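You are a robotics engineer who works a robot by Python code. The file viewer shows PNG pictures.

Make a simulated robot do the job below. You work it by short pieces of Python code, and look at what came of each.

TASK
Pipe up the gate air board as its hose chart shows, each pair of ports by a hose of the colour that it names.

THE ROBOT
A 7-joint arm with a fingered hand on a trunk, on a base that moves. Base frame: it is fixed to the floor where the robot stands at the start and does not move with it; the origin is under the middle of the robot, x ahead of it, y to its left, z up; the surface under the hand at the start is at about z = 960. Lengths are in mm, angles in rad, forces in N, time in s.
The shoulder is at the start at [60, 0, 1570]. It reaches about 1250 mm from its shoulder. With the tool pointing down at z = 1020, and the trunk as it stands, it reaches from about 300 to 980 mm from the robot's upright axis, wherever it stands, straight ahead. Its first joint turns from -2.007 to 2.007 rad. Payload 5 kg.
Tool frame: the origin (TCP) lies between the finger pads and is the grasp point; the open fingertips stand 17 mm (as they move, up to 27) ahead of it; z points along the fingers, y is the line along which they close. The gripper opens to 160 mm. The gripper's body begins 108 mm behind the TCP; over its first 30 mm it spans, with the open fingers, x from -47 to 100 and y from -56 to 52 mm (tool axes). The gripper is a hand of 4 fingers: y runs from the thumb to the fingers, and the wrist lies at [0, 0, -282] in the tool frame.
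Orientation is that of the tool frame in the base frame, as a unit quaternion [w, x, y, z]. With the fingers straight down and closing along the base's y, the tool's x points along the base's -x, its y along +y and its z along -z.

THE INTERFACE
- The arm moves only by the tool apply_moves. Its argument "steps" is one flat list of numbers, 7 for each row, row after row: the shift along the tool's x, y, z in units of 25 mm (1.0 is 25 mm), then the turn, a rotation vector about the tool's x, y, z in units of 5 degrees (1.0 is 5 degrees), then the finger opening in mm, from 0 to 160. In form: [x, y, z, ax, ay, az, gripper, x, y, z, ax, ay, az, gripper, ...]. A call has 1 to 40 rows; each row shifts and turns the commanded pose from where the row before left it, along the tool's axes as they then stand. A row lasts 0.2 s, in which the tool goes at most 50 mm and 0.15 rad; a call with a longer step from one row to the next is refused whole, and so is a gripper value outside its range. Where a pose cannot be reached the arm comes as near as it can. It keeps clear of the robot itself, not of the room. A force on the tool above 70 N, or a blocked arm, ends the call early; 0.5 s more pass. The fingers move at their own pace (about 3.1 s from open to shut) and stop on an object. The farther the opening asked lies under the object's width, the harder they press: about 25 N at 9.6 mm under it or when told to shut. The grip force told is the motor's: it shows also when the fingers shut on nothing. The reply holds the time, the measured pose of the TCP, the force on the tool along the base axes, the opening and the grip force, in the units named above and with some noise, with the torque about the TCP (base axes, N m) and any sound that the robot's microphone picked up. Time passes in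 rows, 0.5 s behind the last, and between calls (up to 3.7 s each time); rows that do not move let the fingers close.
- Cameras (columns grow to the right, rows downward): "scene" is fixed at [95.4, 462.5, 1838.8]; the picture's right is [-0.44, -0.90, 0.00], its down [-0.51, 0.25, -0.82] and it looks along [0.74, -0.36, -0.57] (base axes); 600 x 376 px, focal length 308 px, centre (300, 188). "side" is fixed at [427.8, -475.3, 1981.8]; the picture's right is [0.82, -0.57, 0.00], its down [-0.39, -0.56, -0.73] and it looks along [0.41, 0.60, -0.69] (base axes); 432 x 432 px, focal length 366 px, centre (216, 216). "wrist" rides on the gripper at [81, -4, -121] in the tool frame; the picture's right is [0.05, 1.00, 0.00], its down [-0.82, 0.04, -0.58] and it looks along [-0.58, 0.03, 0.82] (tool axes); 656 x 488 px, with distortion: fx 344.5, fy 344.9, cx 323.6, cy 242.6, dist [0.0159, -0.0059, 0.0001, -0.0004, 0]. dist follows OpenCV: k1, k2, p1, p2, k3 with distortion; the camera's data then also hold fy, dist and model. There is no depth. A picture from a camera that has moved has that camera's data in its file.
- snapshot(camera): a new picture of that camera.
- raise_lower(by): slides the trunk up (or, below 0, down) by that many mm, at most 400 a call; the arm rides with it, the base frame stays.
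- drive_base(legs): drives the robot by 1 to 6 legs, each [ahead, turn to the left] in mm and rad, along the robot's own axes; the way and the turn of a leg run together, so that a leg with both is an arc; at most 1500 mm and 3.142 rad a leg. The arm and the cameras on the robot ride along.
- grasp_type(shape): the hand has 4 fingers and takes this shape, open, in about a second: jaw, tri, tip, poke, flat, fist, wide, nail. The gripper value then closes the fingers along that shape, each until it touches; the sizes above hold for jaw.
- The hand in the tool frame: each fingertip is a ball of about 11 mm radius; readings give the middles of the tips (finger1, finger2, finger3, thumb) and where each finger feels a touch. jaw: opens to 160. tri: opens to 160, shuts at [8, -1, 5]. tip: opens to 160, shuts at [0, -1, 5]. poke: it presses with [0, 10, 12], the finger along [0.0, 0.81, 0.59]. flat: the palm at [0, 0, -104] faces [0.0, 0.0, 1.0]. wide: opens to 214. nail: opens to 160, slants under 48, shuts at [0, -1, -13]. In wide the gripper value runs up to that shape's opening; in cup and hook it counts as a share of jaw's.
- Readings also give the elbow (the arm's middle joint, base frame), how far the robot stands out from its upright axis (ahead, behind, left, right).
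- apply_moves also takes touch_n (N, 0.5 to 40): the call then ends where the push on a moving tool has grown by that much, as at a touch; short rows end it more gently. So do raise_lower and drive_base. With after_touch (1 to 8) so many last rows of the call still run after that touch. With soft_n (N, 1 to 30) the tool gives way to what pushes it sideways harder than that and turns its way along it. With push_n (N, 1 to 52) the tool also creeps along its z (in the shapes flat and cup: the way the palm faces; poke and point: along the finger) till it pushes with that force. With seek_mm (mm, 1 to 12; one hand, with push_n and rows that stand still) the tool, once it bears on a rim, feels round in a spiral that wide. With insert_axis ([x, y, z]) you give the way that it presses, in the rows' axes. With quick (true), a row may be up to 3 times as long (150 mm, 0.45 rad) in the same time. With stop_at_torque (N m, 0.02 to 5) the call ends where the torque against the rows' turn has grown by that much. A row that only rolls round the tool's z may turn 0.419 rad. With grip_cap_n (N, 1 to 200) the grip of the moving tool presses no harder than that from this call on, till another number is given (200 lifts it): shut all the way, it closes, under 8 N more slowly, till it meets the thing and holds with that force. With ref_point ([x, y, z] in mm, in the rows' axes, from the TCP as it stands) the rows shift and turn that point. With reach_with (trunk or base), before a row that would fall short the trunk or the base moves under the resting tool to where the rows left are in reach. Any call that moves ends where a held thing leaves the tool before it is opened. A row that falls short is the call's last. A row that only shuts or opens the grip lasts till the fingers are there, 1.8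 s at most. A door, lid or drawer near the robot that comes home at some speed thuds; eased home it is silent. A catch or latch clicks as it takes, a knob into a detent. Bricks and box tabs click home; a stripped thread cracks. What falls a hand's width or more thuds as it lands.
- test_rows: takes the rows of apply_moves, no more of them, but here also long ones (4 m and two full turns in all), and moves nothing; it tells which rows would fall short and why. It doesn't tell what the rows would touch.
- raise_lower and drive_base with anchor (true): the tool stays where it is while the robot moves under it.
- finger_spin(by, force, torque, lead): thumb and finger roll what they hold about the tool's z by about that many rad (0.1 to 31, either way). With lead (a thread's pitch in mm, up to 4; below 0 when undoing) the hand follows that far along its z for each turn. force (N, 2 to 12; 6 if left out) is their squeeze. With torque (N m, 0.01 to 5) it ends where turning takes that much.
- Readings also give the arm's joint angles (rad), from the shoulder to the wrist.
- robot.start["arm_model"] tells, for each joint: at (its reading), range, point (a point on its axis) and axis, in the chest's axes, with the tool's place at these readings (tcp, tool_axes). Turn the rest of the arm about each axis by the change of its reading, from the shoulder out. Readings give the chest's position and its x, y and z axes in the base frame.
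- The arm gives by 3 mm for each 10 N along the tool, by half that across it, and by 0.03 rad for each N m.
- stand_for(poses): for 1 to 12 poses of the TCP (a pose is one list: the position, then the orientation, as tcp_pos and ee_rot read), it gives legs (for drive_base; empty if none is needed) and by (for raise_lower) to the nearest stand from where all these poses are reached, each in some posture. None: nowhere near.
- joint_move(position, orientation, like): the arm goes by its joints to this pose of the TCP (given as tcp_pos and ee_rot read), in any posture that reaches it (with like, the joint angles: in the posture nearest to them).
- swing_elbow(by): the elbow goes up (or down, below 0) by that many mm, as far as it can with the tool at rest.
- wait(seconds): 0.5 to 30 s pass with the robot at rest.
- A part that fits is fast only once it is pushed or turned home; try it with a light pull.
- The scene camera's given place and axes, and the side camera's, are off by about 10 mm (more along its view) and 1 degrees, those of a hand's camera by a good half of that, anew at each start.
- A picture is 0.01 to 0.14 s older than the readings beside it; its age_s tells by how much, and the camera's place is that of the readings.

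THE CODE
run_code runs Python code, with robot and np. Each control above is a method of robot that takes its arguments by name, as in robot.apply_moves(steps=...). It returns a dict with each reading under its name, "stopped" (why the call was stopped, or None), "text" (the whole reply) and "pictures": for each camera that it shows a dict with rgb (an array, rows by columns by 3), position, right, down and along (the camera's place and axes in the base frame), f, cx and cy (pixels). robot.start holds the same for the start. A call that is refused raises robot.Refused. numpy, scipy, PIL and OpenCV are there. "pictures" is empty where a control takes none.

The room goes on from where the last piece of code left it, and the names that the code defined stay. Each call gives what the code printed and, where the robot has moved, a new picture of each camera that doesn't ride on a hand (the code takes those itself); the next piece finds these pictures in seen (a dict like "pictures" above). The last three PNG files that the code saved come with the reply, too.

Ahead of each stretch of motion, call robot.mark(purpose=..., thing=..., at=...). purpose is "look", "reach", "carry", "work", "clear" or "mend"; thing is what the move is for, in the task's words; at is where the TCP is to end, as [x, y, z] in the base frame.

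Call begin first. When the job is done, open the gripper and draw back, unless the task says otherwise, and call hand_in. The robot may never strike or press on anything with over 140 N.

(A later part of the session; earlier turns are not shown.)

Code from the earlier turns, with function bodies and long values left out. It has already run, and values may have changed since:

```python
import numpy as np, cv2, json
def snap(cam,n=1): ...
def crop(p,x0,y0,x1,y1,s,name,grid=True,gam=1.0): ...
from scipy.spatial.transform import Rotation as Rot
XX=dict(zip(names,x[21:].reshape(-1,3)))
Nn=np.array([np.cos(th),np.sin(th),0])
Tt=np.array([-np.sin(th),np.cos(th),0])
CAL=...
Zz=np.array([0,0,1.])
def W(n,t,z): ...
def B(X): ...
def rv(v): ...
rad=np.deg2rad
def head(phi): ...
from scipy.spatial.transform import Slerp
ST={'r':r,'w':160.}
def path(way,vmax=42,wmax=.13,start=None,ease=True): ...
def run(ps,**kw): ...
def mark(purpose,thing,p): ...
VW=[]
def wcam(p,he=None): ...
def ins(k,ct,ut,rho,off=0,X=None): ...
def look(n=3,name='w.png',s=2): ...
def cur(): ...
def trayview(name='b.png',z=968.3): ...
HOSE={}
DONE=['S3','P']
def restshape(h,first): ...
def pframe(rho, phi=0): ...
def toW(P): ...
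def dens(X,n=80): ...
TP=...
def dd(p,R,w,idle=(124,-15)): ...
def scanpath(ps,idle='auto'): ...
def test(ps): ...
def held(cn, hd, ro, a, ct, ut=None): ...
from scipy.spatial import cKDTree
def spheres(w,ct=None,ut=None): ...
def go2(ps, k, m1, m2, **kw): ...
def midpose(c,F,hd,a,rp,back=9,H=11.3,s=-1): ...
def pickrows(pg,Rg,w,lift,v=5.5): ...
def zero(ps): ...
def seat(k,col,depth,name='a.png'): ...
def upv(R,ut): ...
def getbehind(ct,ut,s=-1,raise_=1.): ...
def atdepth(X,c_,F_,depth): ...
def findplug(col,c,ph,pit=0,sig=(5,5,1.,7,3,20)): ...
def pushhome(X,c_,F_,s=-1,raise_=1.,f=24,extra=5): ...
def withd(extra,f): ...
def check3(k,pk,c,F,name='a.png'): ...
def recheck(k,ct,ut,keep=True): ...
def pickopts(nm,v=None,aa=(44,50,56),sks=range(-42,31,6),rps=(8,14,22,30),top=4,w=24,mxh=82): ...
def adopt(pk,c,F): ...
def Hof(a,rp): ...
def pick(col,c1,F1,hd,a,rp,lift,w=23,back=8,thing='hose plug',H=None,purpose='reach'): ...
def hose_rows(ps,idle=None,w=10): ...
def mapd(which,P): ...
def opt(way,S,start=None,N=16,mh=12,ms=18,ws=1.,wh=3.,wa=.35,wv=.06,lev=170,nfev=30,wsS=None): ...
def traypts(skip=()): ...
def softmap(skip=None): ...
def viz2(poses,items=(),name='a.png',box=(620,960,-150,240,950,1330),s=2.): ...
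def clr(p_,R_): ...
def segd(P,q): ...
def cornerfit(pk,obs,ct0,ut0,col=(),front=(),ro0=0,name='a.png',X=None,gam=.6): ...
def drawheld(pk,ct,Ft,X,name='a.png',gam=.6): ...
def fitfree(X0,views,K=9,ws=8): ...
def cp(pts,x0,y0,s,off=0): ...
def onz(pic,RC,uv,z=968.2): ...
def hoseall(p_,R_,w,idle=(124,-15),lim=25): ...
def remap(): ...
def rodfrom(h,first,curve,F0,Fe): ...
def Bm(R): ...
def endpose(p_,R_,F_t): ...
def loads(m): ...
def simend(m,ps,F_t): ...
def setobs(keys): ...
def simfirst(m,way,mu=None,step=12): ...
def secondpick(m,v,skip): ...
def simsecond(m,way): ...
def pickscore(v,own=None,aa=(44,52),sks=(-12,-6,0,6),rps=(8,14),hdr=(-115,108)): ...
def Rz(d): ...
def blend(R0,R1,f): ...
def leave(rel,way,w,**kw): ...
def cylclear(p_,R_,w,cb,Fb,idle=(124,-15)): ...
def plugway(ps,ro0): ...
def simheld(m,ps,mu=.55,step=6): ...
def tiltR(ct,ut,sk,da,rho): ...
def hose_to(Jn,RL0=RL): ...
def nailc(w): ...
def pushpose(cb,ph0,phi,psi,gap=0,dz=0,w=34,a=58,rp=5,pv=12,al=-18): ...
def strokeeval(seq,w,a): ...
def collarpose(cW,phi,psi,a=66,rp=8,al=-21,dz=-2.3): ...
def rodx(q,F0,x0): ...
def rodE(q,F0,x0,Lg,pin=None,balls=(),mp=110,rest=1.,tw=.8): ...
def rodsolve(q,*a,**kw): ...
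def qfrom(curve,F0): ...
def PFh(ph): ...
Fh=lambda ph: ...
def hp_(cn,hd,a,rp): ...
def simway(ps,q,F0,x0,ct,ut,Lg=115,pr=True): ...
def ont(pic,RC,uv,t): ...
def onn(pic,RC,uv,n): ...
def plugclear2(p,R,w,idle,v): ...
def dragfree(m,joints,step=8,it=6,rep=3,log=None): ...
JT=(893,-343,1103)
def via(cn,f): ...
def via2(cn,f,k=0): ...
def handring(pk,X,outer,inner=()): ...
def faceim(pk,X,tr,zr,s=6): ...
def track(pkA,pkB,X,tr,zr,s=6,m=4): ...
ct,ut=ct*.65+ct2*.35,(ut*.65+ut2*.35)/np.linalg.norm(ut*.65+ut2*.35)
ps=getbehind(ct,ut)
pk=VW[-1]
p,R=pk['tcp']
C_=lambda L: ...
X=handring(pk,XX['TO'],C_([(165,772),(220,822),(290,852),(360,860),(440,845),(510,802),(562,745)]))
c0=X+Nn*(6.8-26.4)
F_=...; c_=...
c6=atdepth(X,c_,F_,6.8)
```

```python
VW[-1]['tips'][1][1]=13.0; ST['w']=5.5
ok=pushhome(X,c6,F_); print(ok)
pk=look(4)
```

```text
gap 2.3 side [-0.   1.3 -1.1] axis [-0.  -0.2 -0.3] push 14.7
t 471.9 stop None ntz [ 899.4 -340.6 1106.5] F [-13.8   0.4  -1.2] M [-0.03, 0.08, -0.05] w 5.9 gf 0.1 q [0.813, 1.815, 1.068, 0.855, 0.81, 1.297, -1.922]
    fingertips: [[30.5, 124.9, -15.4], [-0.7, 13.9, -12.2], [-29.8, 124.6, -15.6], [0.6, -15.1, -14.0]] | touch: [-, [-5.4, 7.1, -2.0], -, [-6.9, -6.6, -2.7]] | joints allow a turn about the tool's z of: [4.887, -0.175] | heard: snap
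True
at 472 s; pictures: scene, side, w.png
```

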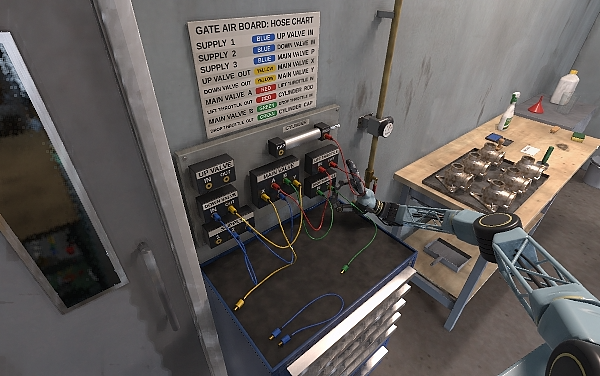

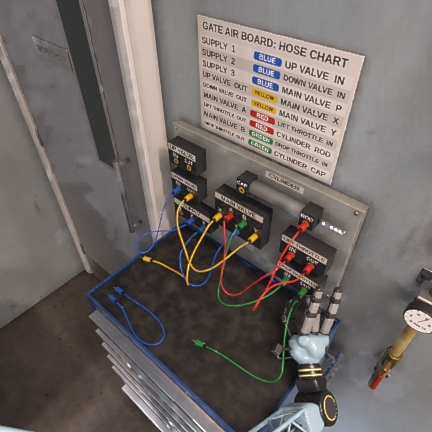

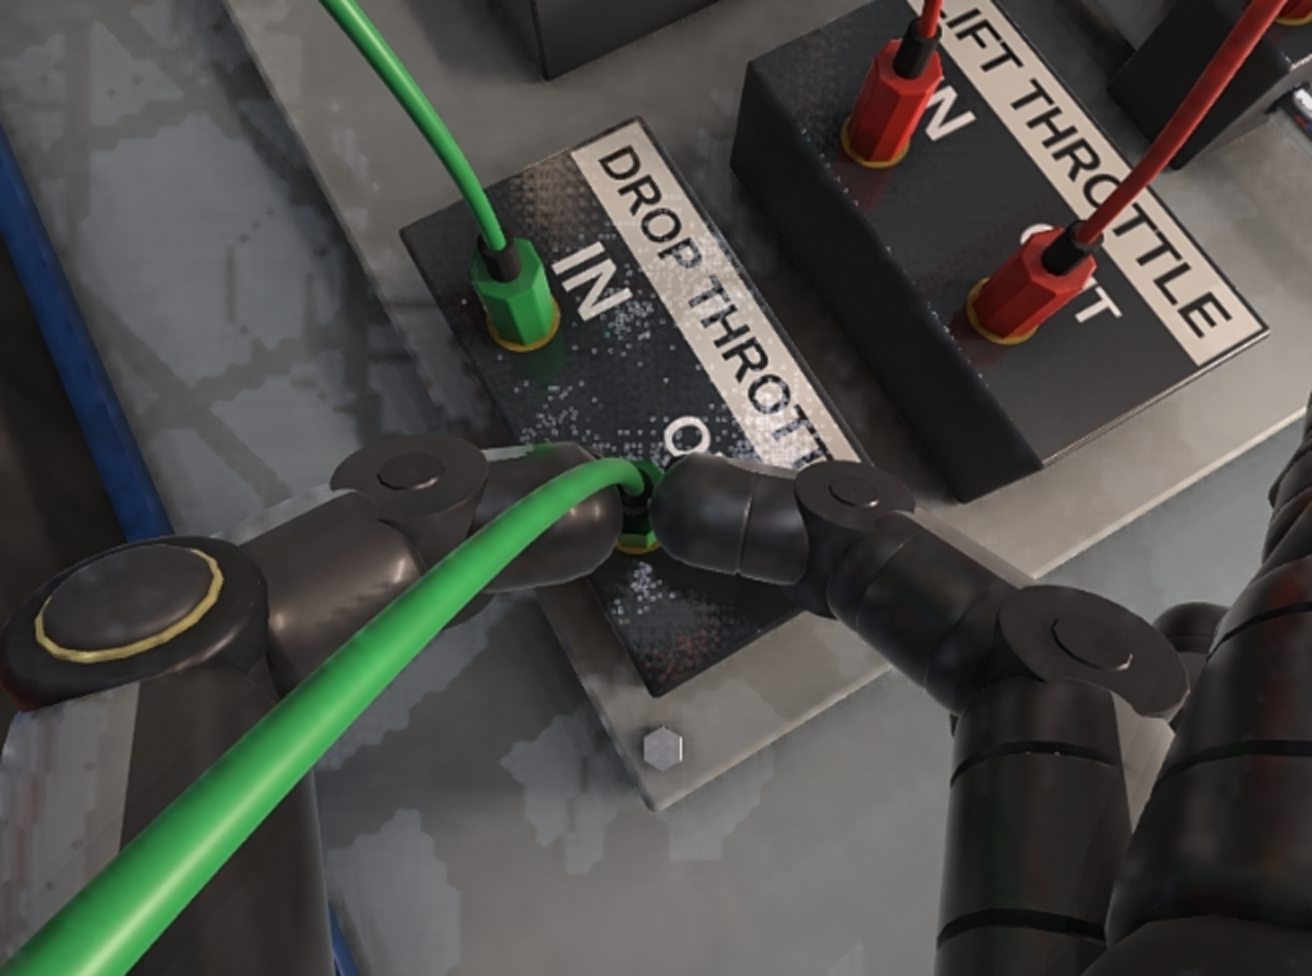

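```python
DONE.append('TO'); TP.pop('G2b',None)
sc=snap('scene',6); sd=snap('side',6); pc=sc; pd_=sd
crop(sc,300,170,420,290,8,'sc.png'); crop(sd,180,270,340,420,6,'sd.png'); trayview('b.png')
```

```text
at 472 s; pictures: sc.png, sd.png, b.png
```

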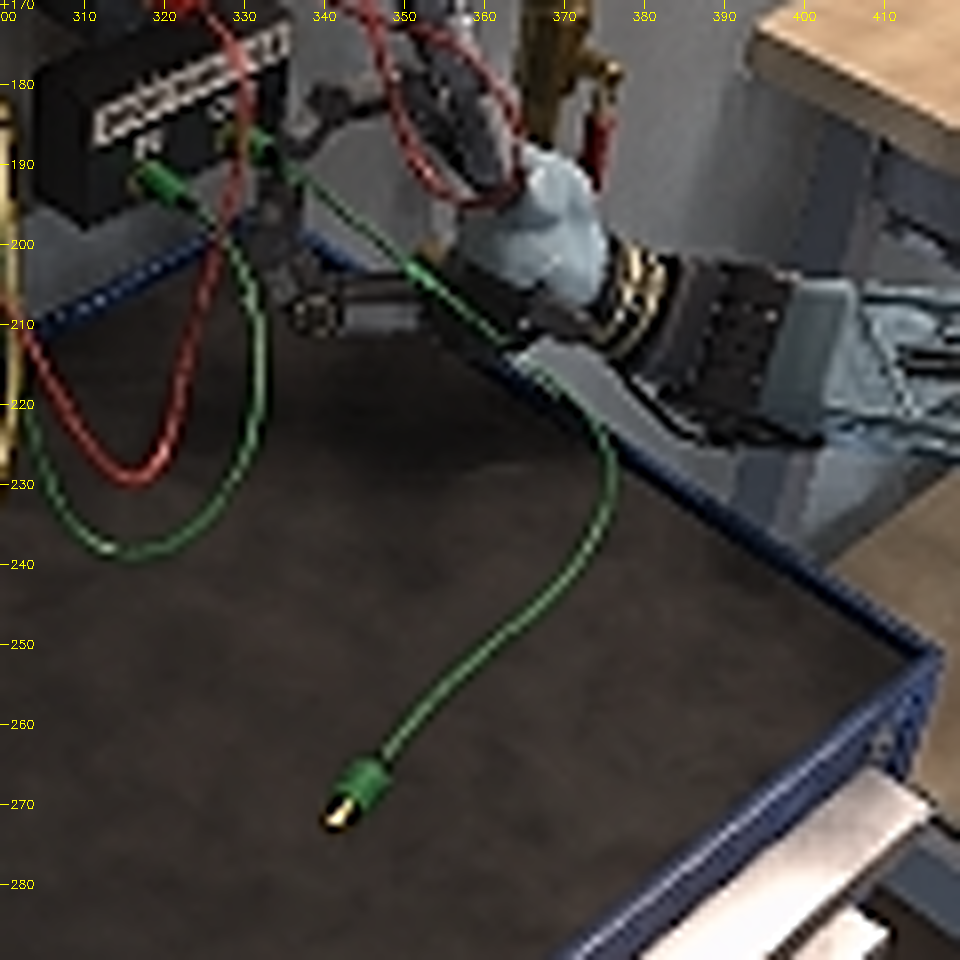

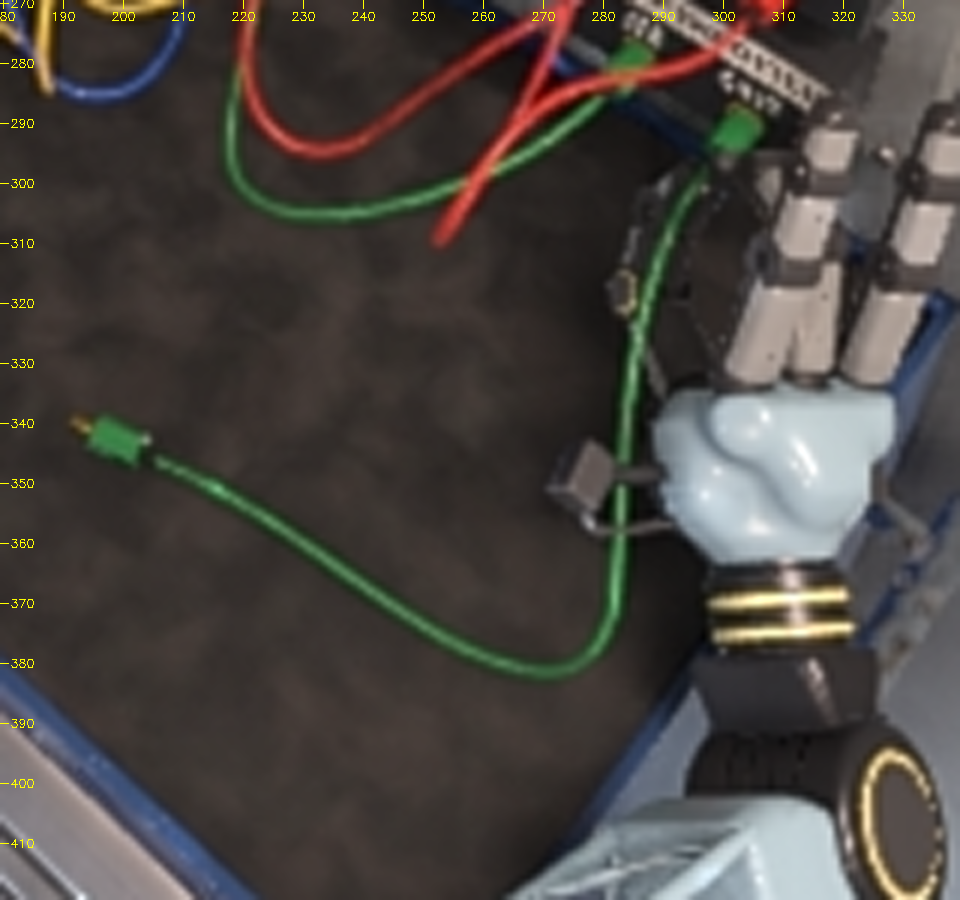

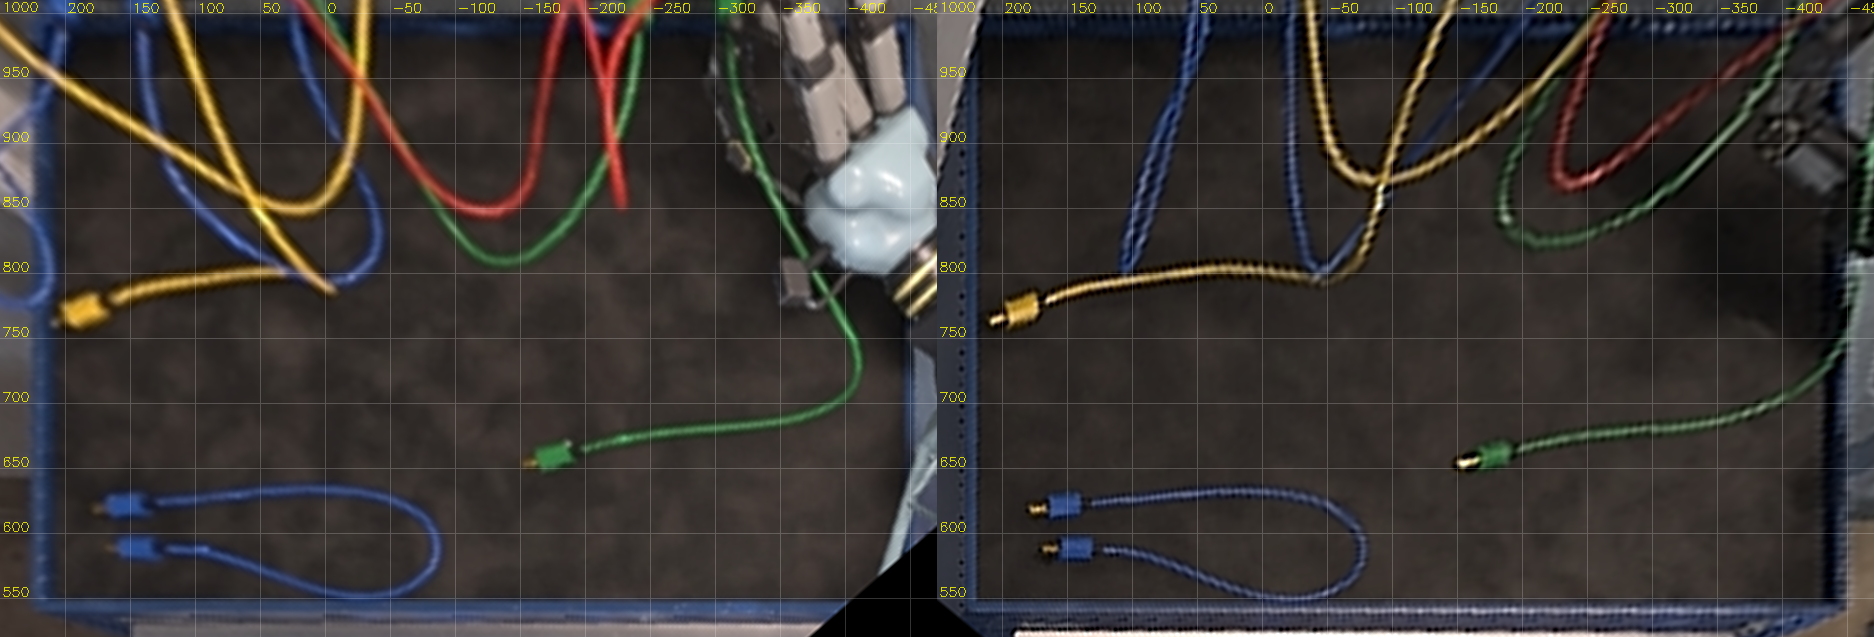

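```python
o1=cp([(290,175),(350,218),(420,270),(490,335),(550,385),(595,425),(612,470),(600,525),(560,583),(500,640),(440,695),(390,750)],300,170,8,0)
o2=cp([(700,182),(672,230),(648,300),(630,390),(621,500),(618,590),(604,642),(570,668),(530,671),(470,655),(390,610),(300,547),(220,490),(162,463)],180,270,6,0)
o3=cp([(630,475),(590,472),(540,497),(470,555),(380,645),(270,760),(160,875),(65,970)],0,0,2,0)
X0=np.array([(893,-343,1103),(860,-345,1095),(820,-358,1070),(780,-378,1035),(740,-405,995),(712,-408,972),(690,-370,963),(682,-310,962),(676,-250,963),(665,-197,967.)]); X0=dens(X0,60)
GL=fitfree(X0,[(sc,CAL['scene'],o1,.5),(sd,CAL['side'],o2,.5),(pk,wcam(pk),o3,4)],K=12,ws=14); print(GL[::4].round(),GL[-1].round(),np.linalg.norm(np.diff(GL,axis=0),axis=1).sum())
p,R=cur(); print(((toW(GL[:34:3])-p)@R).round())
HOSE['GL']=GL[:-6]; TP['G2a']=(659,-177,104); remap(); softmap('G2a')
pickopts('G2a',aa=(50,56),sks=(-12,-9,-6),rps=(6,10,14),w=20,mxh=100)
```

```text
res 0.39
[[ 893. -343. 1103.]
 [ 873. -345. 1101.]
 [ 852. -348. 1095.]
 [ 828. -354. 1083.]
 [ 803. -366. 1067.]
 [ 778. -381. 1045.]
 [ 753. -399. 1022.]
 [ 731. -413. 1002.]
 [ 715. -413.  986.]
 [ 701. -397.  972.]
 [ 691. -368.  964.]
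 [ 685. -333.  963.]
 [ 681. -296.  963.]
 [ 678. -260.  963.]
 [ 674. -227.  965.]] [ 668. -205.  966.] 456.07476715445364
[[   2.   -1.   -6.]
 [  12.   -1.  -17.]
 [  21.   -4.  -30.]
 [  30.   -9.  -45.]
 [  37.  -14.  -63.]
 [  43.  -20.  -86.]
 [  45.  -28. -111.]
 [  47.  -37. -137.]
 [  47.  -45. -165.]
 [  47.  -53. -190.]
 [  51.  -63. -207.]
 [  58.  -75. -215.]]
G2a (659, -177, 104)
    6.4 (50, 92, 10, (5, 'f1', 'rimF'), (1, 'wrist', 'LR'), (293, 'f3', 'B1b'))
    -1.6 (56, 92, 10, (7, 'f1', 'rimF'), (-23, 'wrist', 'LR'), (291, 'f3', 'B1b'))
at 472 s; pictures: none, as the robot has not moved
```

```python
cA=W(659,-177,967.5)
for a_ in (43,46,49):
  for hd in (92,96):
    for rp in (10,13):
        pg,Rg=midpose(cA,Fh(104),hd,a_,rp,back=8,H=Hof(a_,rp)); print(a_,hd,rp,dd(pg,Rg,20),dd(pg,Rg,8,(104,0))[0][0])
pgA,RgA=midpose(cA,Fh(104),93,45,12,back=8,H=Hof(45,12)); preA=pgA+Zz*16-head(93)*9
p,R=cur(); up_=upv(R,R.T@Nn); yv=R[:,1]
r1=(p-Nn*4,R,12); r2=(p-Nn*11+up_*10,R,15); r3=(p-Nn*18+up_*24+yv*8,R,18)
vias=[(p-Nn*60+up_*34+yv*42,rv(Nn*rad(-6))@R),(W(740,-385,1135),Slerp([0,1],Rot.from_matrix([R,RgA]))(.3).as_matrix()),(W(665,-290,1070),Slerp([0,1],Rot.from_matrix([R,RgA]))(.7).as_matrix()),(preA,RgA)]
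way=opt(vias,spheres(20),start=r3[:2],ms=22,mh=16,N=14,ws=1.3,wa=.7,wv=.12,nfev=8)
ps=leave([r1,r2],[r3]+way,20,vmax=38,wmax=.14)
hose_rows(ps,(124,-15),18); test(ps)
```

```text
43 92 10 ([(0, 'f1', 'rimF'), (8, 'f1', 'tray')], [(12, 'cam', 'GL'), (34, 'wrist', 'LR')]) (-9, 'f1', 'rimF')
43 92 13 ([(6, 'f1', 'rimF'), (13, 'cam', 'tray')], [(11, 'cam', 'GL'), (33, 'wrist', 'LR')]) (-9, 'f1', 'rimF')
43 96 10 ([(-1, 'f1', 'rimF'), (7, 'f1', 'tray')], [(9, 'cam', 'GL'), (29, 'wrist', 'LR')]) (-7, 'f1', 'rimF')
43 96 13 ([(5, 'f1', 'rimF'), (13, 'cam', 'tray')], [(9, 'cam', 'GL'), (28, 'wrist', 'LR')]) (-8, 'f1', 'rimF')
46 92 10 ([(1, 'f1', 'rimF'), (10, 'f1', 'tray')], [(19, 'cam', 'GL'), (21, 'wrist', 'LR')]) (-9, 'f1', 'rimF')
46 92 13 ([(7, 'f1', 'rimF'), (16, 'f1', 'tray')], [(18, 'cam', 'GL'), (19, 'wrist', 'LR')]) (-8, 'f1', 'rimF')
46 96 10 ([(0, 'f1', 'rimF'), (9, 'f1', 'tray')], [(15, 'wrist', 'LR'), (17, 'cam', 'GL')]) (-7, 'f1', 'rimF')
46 96 13 ([(6, 'f1', 'rimF'), (15, 'f1', 'tray')], [(14, 'wrist', 'LR'), (17, 'cam', 'GL')]) (-7, 'f1', 'rimF')
49 92 10 ([(3, 'f1', 'rimF'), (11, 'f1', 'tray')], [(8, 'wrist', 'LR'), (27, 'cam', 'GL')]) (-9, 'f1', 'rimF')
49 92 13 ([(9, 'f1', 'rimF'), (17, 'f1', 'tray')], [(5, 'wrist', 'LR'), (26, 'cam', 'GL')]) (-7, 'f1', 'rimF')
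49 96 10 ([(2, 'f1', 'rimF'), (10, 'f1', 'tray')], [(1, 'wrist', 'LR'), (25, 'cam', 'GL')]) (-7, 'f1', 'rimF')
49 96 13 ([(8, 'f1', 'rimF'), (17, 'f1', 'tray')], [(0, 'wrist', 'LR'), (25, 'cam', 'GL')]) (-6, 'f1', 'rimF')
opt 6030 -> 1241 it 7
[ 894. -341. 1106.] hd 45 pit -22 {'GL': (-8, 'body')} (1, 'nails', 'plugTO')
[ 887. -349. 1101.] hd 45 pit -22 {'GL': (-5, 'body')} (7, 'nails', 'plugTO')
[ 881. -363. 1101.] hd 45 pit -22 {'GL': (3, 'body')} (13, 'nails', 'plugTO')
[ 874. -370. 1104.] hd 46 pit -20 {'GL': (9, 'body')} (22, 'nails', 'plugTO')
[ 866. -375. 1107.] hd 46 pit -18 {'GL': (16, 'nails')} (31, 'nails', 'plugTO')
[ 856. -378. 1112.] hd 48 pit -17 {'GL': (20, 'nails')} (40, 'nails', 'plugTO')
[ 845. -380. 1117.] hd 50 pit -15 {'GL': (23, 'th')} (51, 'nails', 'plugTO')
[ 831. -378. 1123.] hd 52 pit -14 {'GL': (24, 'th')} (62, 'nails', 'plugTO')
[ 815. -375. 1128.] hd 55 pit -12 {'GL': (22, 'th')} (71, 'body', 'rimR')
[ 799. -369. 1133.] hd 58 pit -10 {'GL': (22, 'th')} (70, 'cam', 'rimR')
[ 782. -359. 1135.] hd 62 pit -8 {'GL': (22, 'th')} (68, 'cam', 'rimR')
[ 764. -347. 1135.] hd 66 pit -5 {'GL': (24, 'th')} (66, 'cam', 'rimR')
[ 747. -333. 1131.] hd 70 pit -2 {'GL': (24, 'th')} (65, 'cam', 'rimR')
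[ 731. -317. 1125.] hd 75 pit 2 {'GL': (21, 'th')} (62, 'cam', 'rimR')
[ 716. -299. 1114.] hd 79 pit 7 {'GL': (22, 'th')} (59, 'cam', 'rimR')
[ 703. -281. 1099.] hd 83 pit 12 {} (56, 'cam', 'rimR')
[ 691. -261. 1080.] hd 87 pit 18 {} (54, 'cam', 'rimR')
[ 681. -242. 1059.] hd 91 pit 24 {} (54, 'cam', 'rimR')
[ 673. -223. 1036.] hd 95 pit 30 {} (48, 'cam', 'tray')
[ 665. -205. 1013.] hd 99 pit 36 {} (42, 'cam', 'tray')
[ 660. -192.  993.] hd 103 pit 41 {} (29, 'f1', 'rimF')
[ 657. -185.  984.] hd 105 pit 44 {'LR': (22, 'wrist')} (20, 'f1', 'rimF')
22 rows [(-8, 'body', 'GL', 0), (-2, 'nails', 'plugTO', 0), (18, 'wrist', 'rimR', 0), (20, 'f1', 'rimF', 21), (22, 'wrist', 'LR', 21), (29, 'f1', 'tray', 21)] 
  every row is in reach
fingertips at the last pose, as now bent (base frame): [[577.0, -89.0, 1002.0], [679.0, -34.0, 997.0], [573.0, -45.0, 1044.0], [706.0, -27.0, 993.0]]
at 472 s; pictures: scene, side
```

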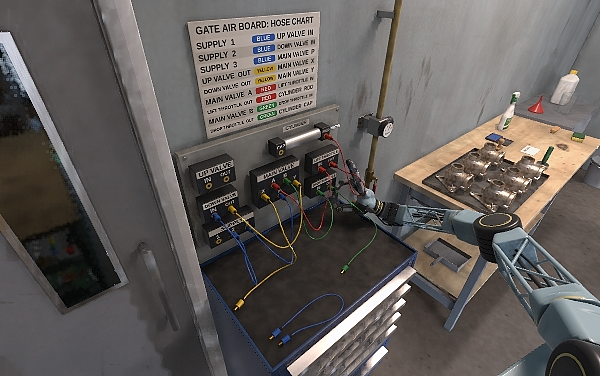

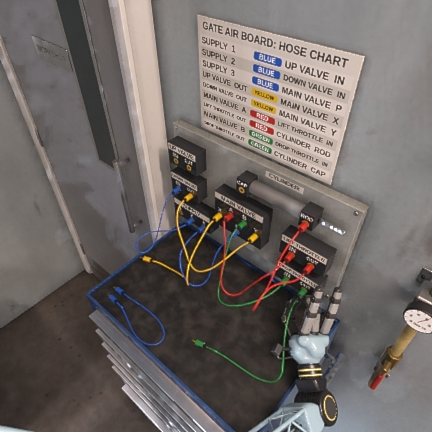

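```python
pgA,RgA=midpose(cA,Fh(104),93,45,13.5,back=8,H=Hof(45,13.5)); preA=pgA+Zz*16-head(93)*9
N_=len(way); wy=[]
for i,(p_,R_) in enumerate(way[:-1]):
    f=(i+1)/N_; wy.append((p_+(Zz*16-Tt*6)*np.sin(np.pi*min(1,f*1.15))**1,R_))
wy.append((preA,RgA))
ps=leave([r1,r2],[r3]+wy,20,vmax=38,wmax=.14)
hose_rows(ps,(124,-15),18); sp=scanpath(ps[4:]); print(sp)
if test(ps) and sp[0][0]>8:
    r=go2(ps,6,('clear','green hose plug in DROP THROTTLE OUT'),('reach','green hose plug',pgA))
    c1,F1,ph1=findplug('G',W(659,-177,967.5),104,sig=(6,6,.7,8,2,15)); print(B(c1).round(1),ph1)
```

```text
[ 894. -341. 1106.] hd 45 pit -22 {'GL': (-8, 'body')} (1, 'nails', 'plugTO')
[ 887. -349. 1101.] hd 45 pit -22 {'GL': (-5, 'body')} (7, 'nails', 'plugTO')
[ 881. -363. 1101.] hd 45 pit -22 {'GL': (3, 'body')} (13, 'nails', 'plugTO')
[ 874. -370. 1105.] hd 46 pit -20 {'GL': (10, 'body')} (22, 'nails', 'plugTO')
[ 866. -376. 1110.] hd 46 pit -18 {'GL': (17, 'nails')} (32, 'nails', 'plugTO')
[ 856. -380. 1117.] hd 48 pit -17 {'GL': (23, 'nails')} (42, 'nails', 'plugTO')
[ 845. -382. 1125.] hd 50 pit -15 {} (53, 'nails', 'plugTO')
[ 831. -382. 1133.] hd 52 pit -14 {} (65, 'nails', 'plugTO')
[ 815. -379. 1140.] hd 55 pit -12 {} (76, 'th', 'plugTO')
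[ 799. -374. 1147.] hd 58 pit -10 {} (84, 'cam', 'rimR')
[ 782. -365. 1150.] hd 62 pit -8 {} (83, 'cam', 'rimR')
[ 764. -353. 1151.] hd 66 pit -5 {} (82, 'cam', 'rimR')
[ 747. -339. 1147.] hd 70 pit -2 {} (80, 'cam', 'rimR')
[ 731. -323. 1140.] hd 74 pit 2 {} (78, 'cam', 'rimR')
[ 716. -305. 1128.] hd 79 pit 7 {} (73, 'cam', 'rimR')
[ 703. -285. 1110.] hd 83 pit 12 {} (67, 'cam', 'rimR')
[ 691. -265. 1089.] hd 87 pit 18 {} (61, 'cam', 'rimR')
[ 681. -244. 1064.] hd 91 pit 24 {} (58, 'cam', 'rimR')
[ 673. -224. 1038.] hd 95 pit 30 {} (49, 'cam', 'tray')
[ 665. -206. 1013.] hd 99 pit 36 {} (42, 'cam', 'tray')
[ 660. -192.  994.] hd 104 pit 41 {} (31, 'f1', 'rimF')
[ 657. -185.  984.] hd 106 pit 43 {'LR': (21, 'wrist')} (23, 'f1', 'rimF')
[(17, 'nails', 'GL', 0), (21, 'wrist', 'LR', 17), (23, 'f1', 'rimF', 17), (31, 'nails', 'plugTO', 0), (32, 'f1', 'tray', 17), (43, 'th', 'BT', 15)]
22 rows [(-8, 'body', 'GL', 0), (-2, 'nails', 'plugTO', 0), (18, 'wrist', 'rimR', 0), (21, 'wrist', 'LR', 21), (23, 'f1', 'rimF', 21), (32, 'f1', 'tray', 21)] 
  every row is in reach
fingertips at the last pose, as now bent (base frame): [[577.0, -89.0, 1005.0], [679.0, -34.0, 997.0], [574.0, -45.0, 1046.0], [706.0, -27.0, 992.0]]
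t 473.6 stop None ntz [ 861.2 -379.3 1117.3] F [ 0.3  1.1 -0.2] M [-0.04, 0.03, 0.03] w 19.3 gf 0.1 q [0.895, 1.761, 1.063, 0.888, 0.689, 1.316, -2.22]
    fingertips: [[30.5, 124.9, -15.4], [0.6, 19.5, -11.9], [-29.8, 124.6, -15.6], [0.0, -22.7, -14.0]] | joints allow a turn about the tool's z of: [5.236, -0.873]
t 477.3 stop None ntz [ 657.2 -186.   985.2] F [-0.1  0.1 -0.1] M [-0.01, -0.01, 0.0] w 19.4 gf 0.1 q [0.962, 1.682, 1.318, 1.45, -0.826, 1.4, -3.014]
    fingertips: [[30.5, 124.9, -15.4], [0.6, 19.5, -11.9], [-29.8, 124.6, -15.6], [0.0, -22.7, -14.0]] | joints allow a turn about the tool's z of: [6.283, 0.0]
plug [ 659.2 -175.2  966.4] phi,pitch,roll [104.2   0.4   0. ] score 0.71 n 136 med 0.17 sd [0.1 0.4 0.1 0.1 0.2 0.5]
fine plug [ 659.1 -173.7  966. ] phi,pitch,roll [104.7   0.2  -0.4] n 137 med 0.15 sd [0.1 0.4 0.1 0.1 0.1 0.3]
[ 659.1 -173.7  966. ] 104.66542843027067
at 477 s; pictures: scene, side, w.png, a.png
```

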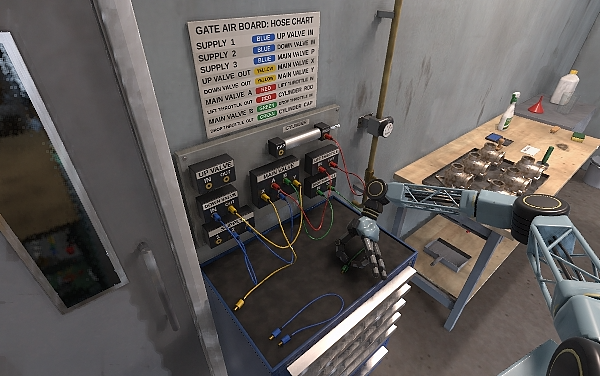

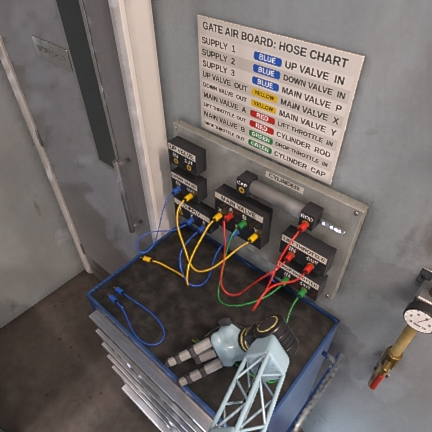

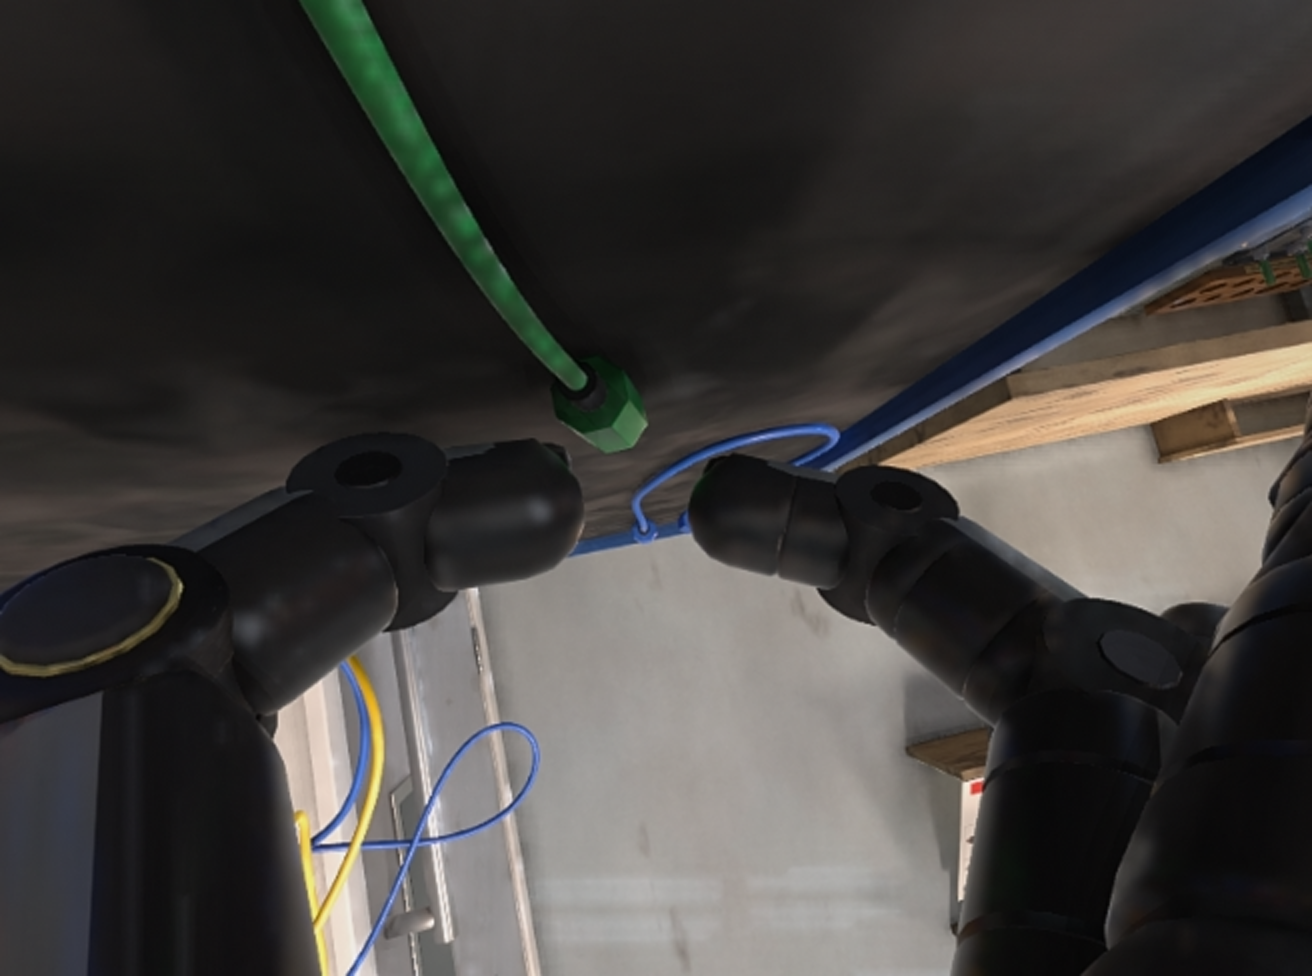

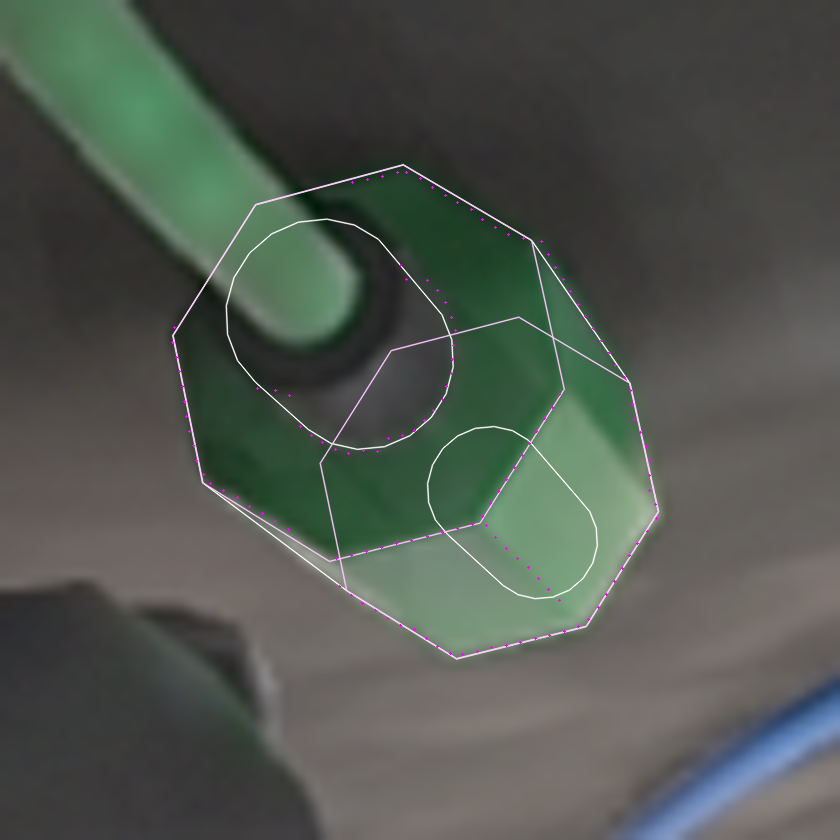

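```python
c1=c1-Tt*.8+Zz*.3
pg,Rg=midpose(c1,F1,93,45,13,back=8,H=Hof(45,13)); pr_=pickrows(pg,Rg,20,Zz*16)
if test(pr_): ct,ut=pick('G',c1,F1,93,45,13,Zz*16,w=20,back=8,thing='green hose plug')
```

```text
11 rows [(-7, 'f1', 'tray', 7), (-4, 'f1', 'rimF', 7), (12, 'wrist', 'LR', 10), (14, 'cam', 'GL', 4)] 
  every row is in reach
fingertips at the last pose, as now bent (base frame): [[570.0, -79.0, 1001.0], [665.0, -26.0, 996.0], [567.0, -35.0, 1042.0], [705.0, -15.0, 988.0]]
[(-7, 'f1', 'tray', 7), (-4, 'f1', 'rimF', 7), (12, 'wrist', 'LR', 10), (14, 'cam', 'GL', 4)]
t 480.5 stop None ntz [ 657.7 -174.   981. ] F [-0.3 -1.2  0.8] M [-0.04, -0.03, 0.0] w 7.5 gf 7.2 q [0.96, 1.689, 1.319, 1.473, -0.841, 1.379, -2.995]
    fingertips: [[30.0, 101.4, 2.1], [0.0, 13.3, -11.3], [-29.2, 98.6, 2.8], [0.3, -17.2, -14.7]] | touch: [-, [3.8, 7.2, -3.2], -, [3.7, -9.4, -3.1]] | joints allow a turn about the tool's z of: [6.283, 0.0]
(88, 0.13, -4, 0, array([ 0.9, -0.9,  2.5]), np.float64(46.5), np.float64(-0.7))
(88, 0.13, 2, 0, array([ 0.9, -0.9,  2.5]), np.float64(46.5), np.float64(-0.7))
(87, 0.13, 2, -11, array([ 0.9, -0.8,  2.5]), np.float64(46.5), np.float64(-0.4))
(90, 0.14, -4, 11, array([ 0.9, -0.9,  2.5]), np.float64(46.6), np.float64(-0.7))
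fine plug [ 659.  -171.9  980.8] phi,pitch,roll [92.   1.1 12.6] n 88 med 0.13 sd [0.1 0.3 0.1 0.4 0.1 0.5]
a 46.5 skew -0.7 ahead 10.1 below 11.8
at 480 s; pictures: scene, side, w.png, a.png
```

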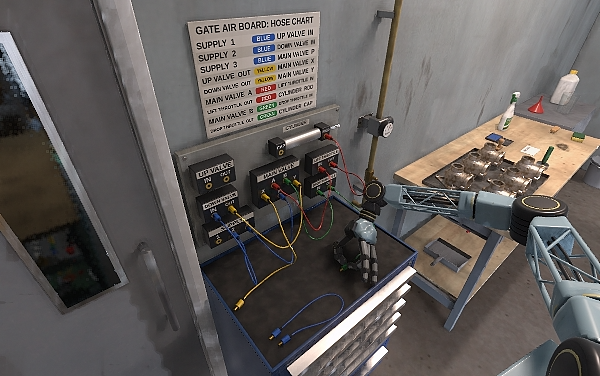

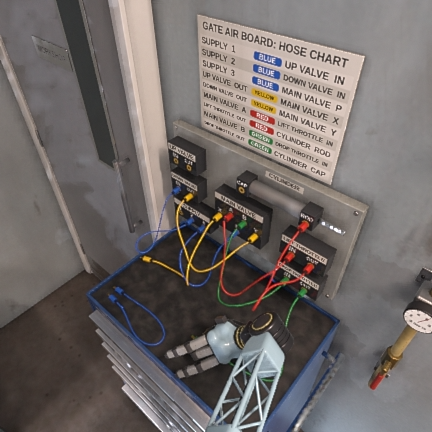

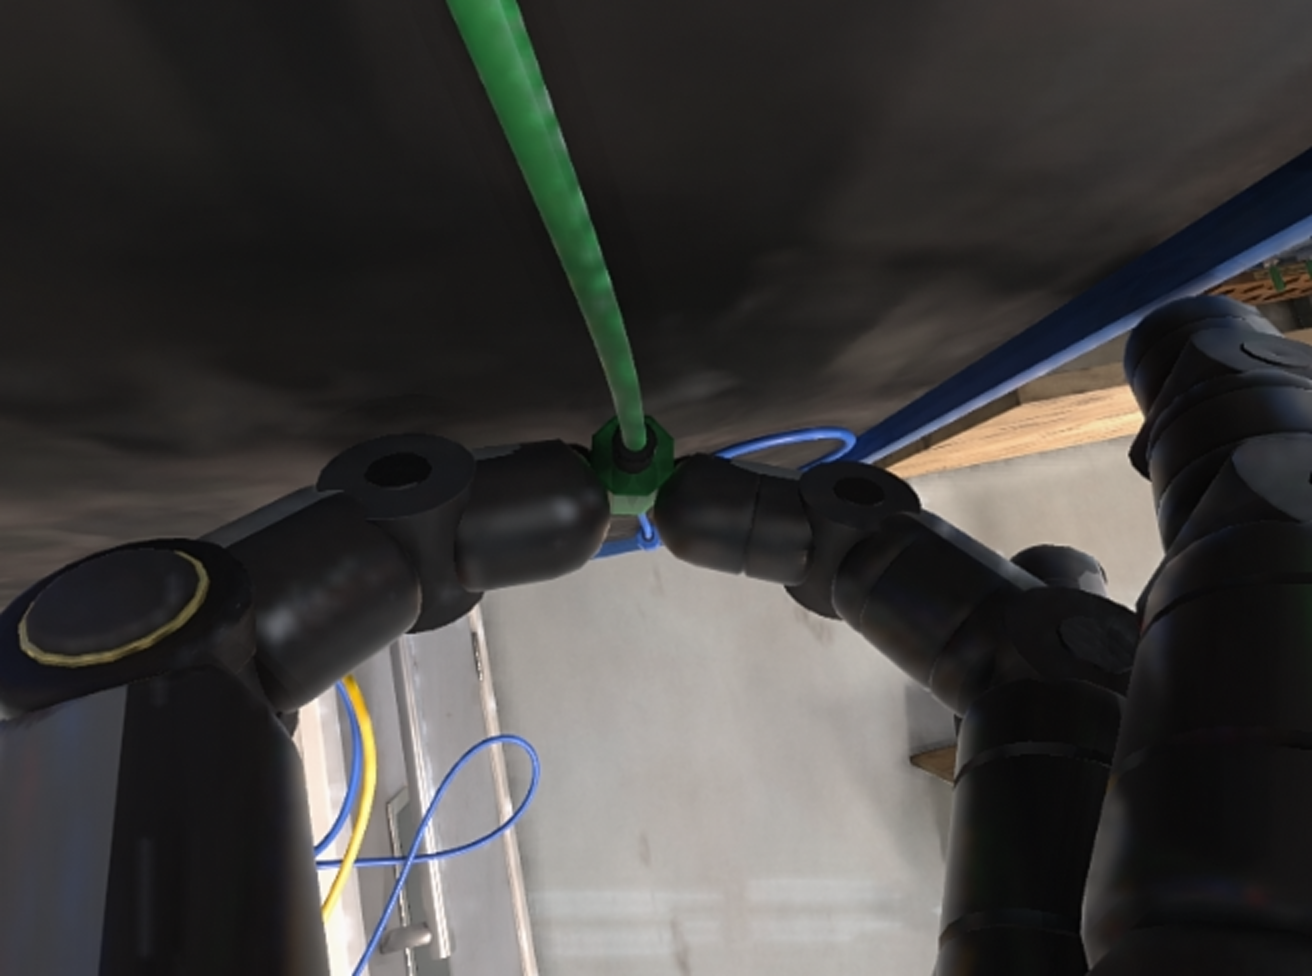

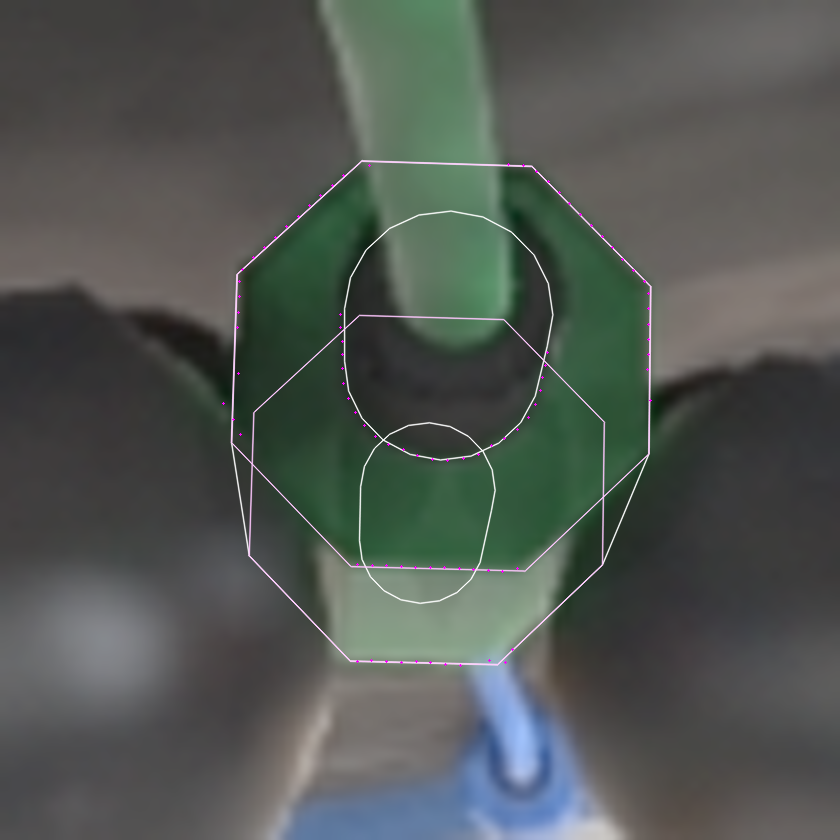

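```python
GLs=HOSE.pop('GL'); TP.pop('G2a',None); softmap('G2a')
goal=ins('CAP',ct,ut,15,40)
vias=[held((655,-180,1030),72,10,46,ct),held((680,-175,1140),38,10,46,ct),held((750,-145,1270),12,13,46,ct),held((830,-112,1335),2,15,46.5,ct),goal]
S=spheres(10,ct,ut)
way=opt(vias,S,ms=28,mh=16,N=14,ws=1.2,wa=.7,wv=.12,nfev=8)
ps=zero(path([(a_,b_,0) for a_,b_ in way],vmax=36,wmax=.13))
hose_rows(ps); test(ps)
print([round(np.linalg.norm(B(p_+R_@(ct-ut*21))-np.array(JT))) for p_,R_,_ in ps])
m2=restshape('G2','b'); lR=m2['l'][1]; K0=Rot.from_matrix(m2['Q']).as_rotvec()[:-1]; x0G=np.array(JT,float); bb=[]
for ro in range(-180,180,30):
    F0=pframe(ro); q,E=rodsolve(qfrom(GL,F0),F0,x0G,110,pin=GL[-1],mp=0); Xr,_=rodx(q,F0,x0G); bb.append((round(np.linalg.norm(GL[:,None]-dens(Xr,300)[None],axis=2).min(1).mean()),ro))
print(sorted(bb)[:4]); F0=pframe(sorted(bb)[0][1]); q0,E=rodsolve(qfrom(GL,F0),F0,x0G,110,pin=GL[-1],mp=0)
SIM=simway(ps,q0,F0,x0G,ct,ut,110); print([{k:round(cKDTree(dens(L,200)).query(dens(Xs,200))[0].min()) for k,L in HOSE.items() if k in('LR','AL','BT')} for Xs in SIM[4::2]]); print(SIM[-1][::3].round())
```

```text
opt 3466 -> 1307 it 7
[ 661. -170.  991.] hd 103 pit 41 {'LR': (15, 'wrist')} (9, 'f1', 'rimF')
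[ 666. -164. 1006.] hd 98 pit 37 {} (23, 'f1', 'rimF')
[ 672. -157. 1023.] hd 93 pit 32 {} (42, 'cam', 'tray')
[ 679. -150. 1044.] hd 87 pit 28 {} (50, 'cam', 'tray')
[ 688. -143. 1066.] hd 81 pit 24 {} (61, 'cam', 'tray')
[ 698. -136. 1091.] hd 74 pit 21 {} (77, 'cam', 'tray')
[ 712. -129. 1118.] hd 67 pit 19 {} (99, 'f2', 'tray')
[ 729. -123. 1147.] hd 60 pit 18 {} (99, 'f2', 'tray')
[ 748. -118. 1177.] hd 53 pit 20 {} (99, 'f2', 'tray')
[ 769. -113. 1205.] hd 47 pit 22 {} (99, 'f2', 'tray')
[ 790. -110. 1233.] hd 41 pit 26 {} (90, 'th', 'plugY')
[ 811. -108. 1261.] hd 35 pit 30 {} (79, 'th', 'plugB')
[ 832. -106. 1288.] hd 29 pit 35 {} (75, 'th', 'plugB')
[ 852. -104. 1315.] hd 23 pit 39 {} (69, 'nails', 'CAPb')
[ 867. -103. 1336.] hd 18 pit 43 {} (53, 'nails', 'CAPb')
[ 874. -103. 1347.] hd 15 pit 45 {} (46, 'nails', 'CAPb')
16 rows [(9, 'f1', 'rimF', 0), (15, 'wrist', 'LR', 0), (18, 'f1', 'tray', 0), (26, 'th', 'BT', 3), (46, 'nails', 'CAPb', 15), (52, 'nails', 'CYL', 15)] 
  every row is in reach
fingertips at the last pose, as now bent (base frame): [[825.0, 201.0, 1351.0], [860.0, 115.0, 1360.0], [871.0, 199.0, 1390.0], [866.0, 85.0, 1353.0]]
[301, 297, 293, 289, 285, 281, 277, 275, 275, 277, 283, 292, 305, 320, 335, 343]
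[(9, 120), (10, 150), (12, -180), (15, -150)]
[ 661. -189.  987.] end dir tool [ 21. -14. -25.] own 25 th | (15, 'wrist', 'LR') (9, 'f1', 'rimF')
[ 665. -182. 1001.] end dir tool [ 21. -16. -24.] own 24 th | (25, 'wrist', 'LR') (23, 'f1', 'rimF')
[ 669. -174. 1017.] end dir tool [ 20. -19. -23.] own 23 th | (27, 'th', 'BT') (42, 'cam', 'tray')
[ 674. -166. 1036.] end dir tool [ 20. -21. -21.] own 22 th | (26, 'th', 'BT') (50, 'cam', 'tray')
[ 681. -158. 1057.] end dir tool [ 20. -23. -18.] own 22 th | (30, 'th', 'BT') (61, 'cam', 'tray')
[ 690. -150. 1081.] end dir tool [ 21. -25. -15.] own 22 th | (32, 'body', 'LR') (77, 'cam', 'tray')
[ 702. -142. 1108.] end dir tool [ 22. -26. -10.] own 24 th | (26, 'body', 'LR') (99, 'f2', 'tray')
[ 717. -134. 1137.] end dir tool [ 24. -27.  -4.] own 26 th | (31, 'body', 'LR') (99, 'f2', 'tray')
[ 735. -127. 1167.] end dir tool [ 25. -26.  -0.] own 29 th | (43, 'body', 'LR') (99, 'f2', 'tray')
[ 755. -122. 1196.] end dir tool [ 26. -25.   2.] own 31 th | (59, 'body', 'LR') (99, 'f2', 'tray')
[ 774. -117. 1225.] end dir tool [ 26. -24.   5.] own 33 th | (63, 'th', 'BT') (90, 'th', 'plugY')
[ 794. -113. 1254.] end dir tool [ 26. -23.   8.] own 35 th | (64, 'th', 'BT') (79, 'th', 'plugB')
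[ 814. -110. 1282.] end dir tool [ 26. -22.  11.] own 36 th | (73, 'th', 'BT') (75, 'th', 'plugB')
[ 833. -107. 1310.] end dir tool [ 25. -21.  14.] own 37 th | (87, 'nails', 'BT') (69, 'nails', 'CAPb')
[ 848. -104. 1333.] end dir tool [ 25. -21.  16.] own 38 th | (103, 'nails', 'BT') (53, 'nails', 'CAPb')
[ 855. -103. 1345.] end dir tool [ 24. -20.  17.] own 38 th | (112, 'nails', 'BT') (46, 'nails', 'CAPb')
[{'LR': 107, 'BT': 58, 'AL': 109}, {'LR': 107, 'BT': 56, 'AL': 81}, {'LR': 107, 'BT': 22, 'AL': 44}, {'LR': 107, 'BT': 12, 'AL': 23}, {'LR': 107, 'BT': 25, 'AL': 18}, {'LR': 107, 'BT': 27, 'AL': 28}]
[[ 893. -343. 1103.]
 [ 845. -320. 1103.]
 [ 812. -278. 1108.]
 [ 788. -231. 1113.]
 [ 780. -178. 1117.]
 [ 805. -144. 1144.]
 [ 826. -138. 1193.]
 [ 838. -133. 1245.]
 [ 847. -121. 1297.]]
at 480 s; pictures: scene, side
```

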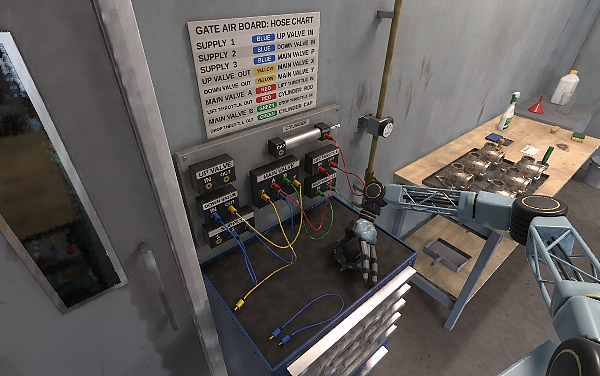

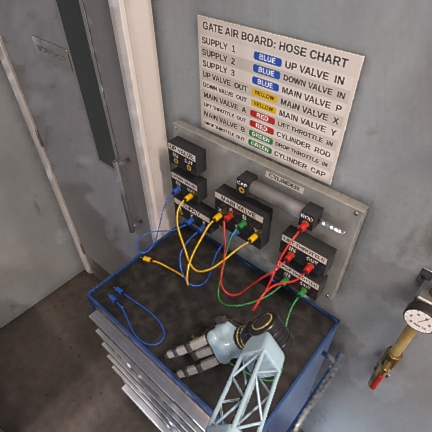

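```python
mark('carry','green hose plug to CYLINDER CAP',ps[-1][0]); r=run(ps,grip_cap_n=17)
pk=look(8); p,R=pk['tcp']; X,ct2,ut2=check3('CAP',pk,p+R@ct,R@ST['Ft'])
```

```text
t 484.8 stop None ntz [ 870.6 -105.4 1348.1] F [-0.8 -0.1 -0.5] M [0.02, 0.01, 0.03] w 6.3 gf 7.5 q [0.754, 0.696, 1.073, 1.82, -0.916, 0.272, -0.948]
    fingertips: [[30.2, 95.1, 5.1], [0.0, 13.3, -11.3], [-29.7, 92.6, 5.0], [0.3, -17.6, -13.1]] | touch: [-, [4.9, 6.8, -1.9], -, [4.7, -9.0, -1.9]] | joints allow a turn about the tool's z of: [5.76, -2.269]
port CAP [ 926.9 -103.  1345. ] shift [-0.1  0.3  0.3] ['UO']
ring shift [-0.23 -0.06] n 14 med 0.03
fine plug [ 872.8 -105.5 1345.4] phi,pitch,roll [-2.   1.6 14.4] n 90 med 0.21 sd [0.3 0.1 0.1 0.3 0.2 0.5]
in hand: a 48.6 skew -2.2 ahead 9.9 below 12.4
pin tip - port (n,t,z) [-27.7  -3.2   1.2] yaw,pitch -2.0 1.6
at 485 s; pictures: scene, side, w.png, a.png
```

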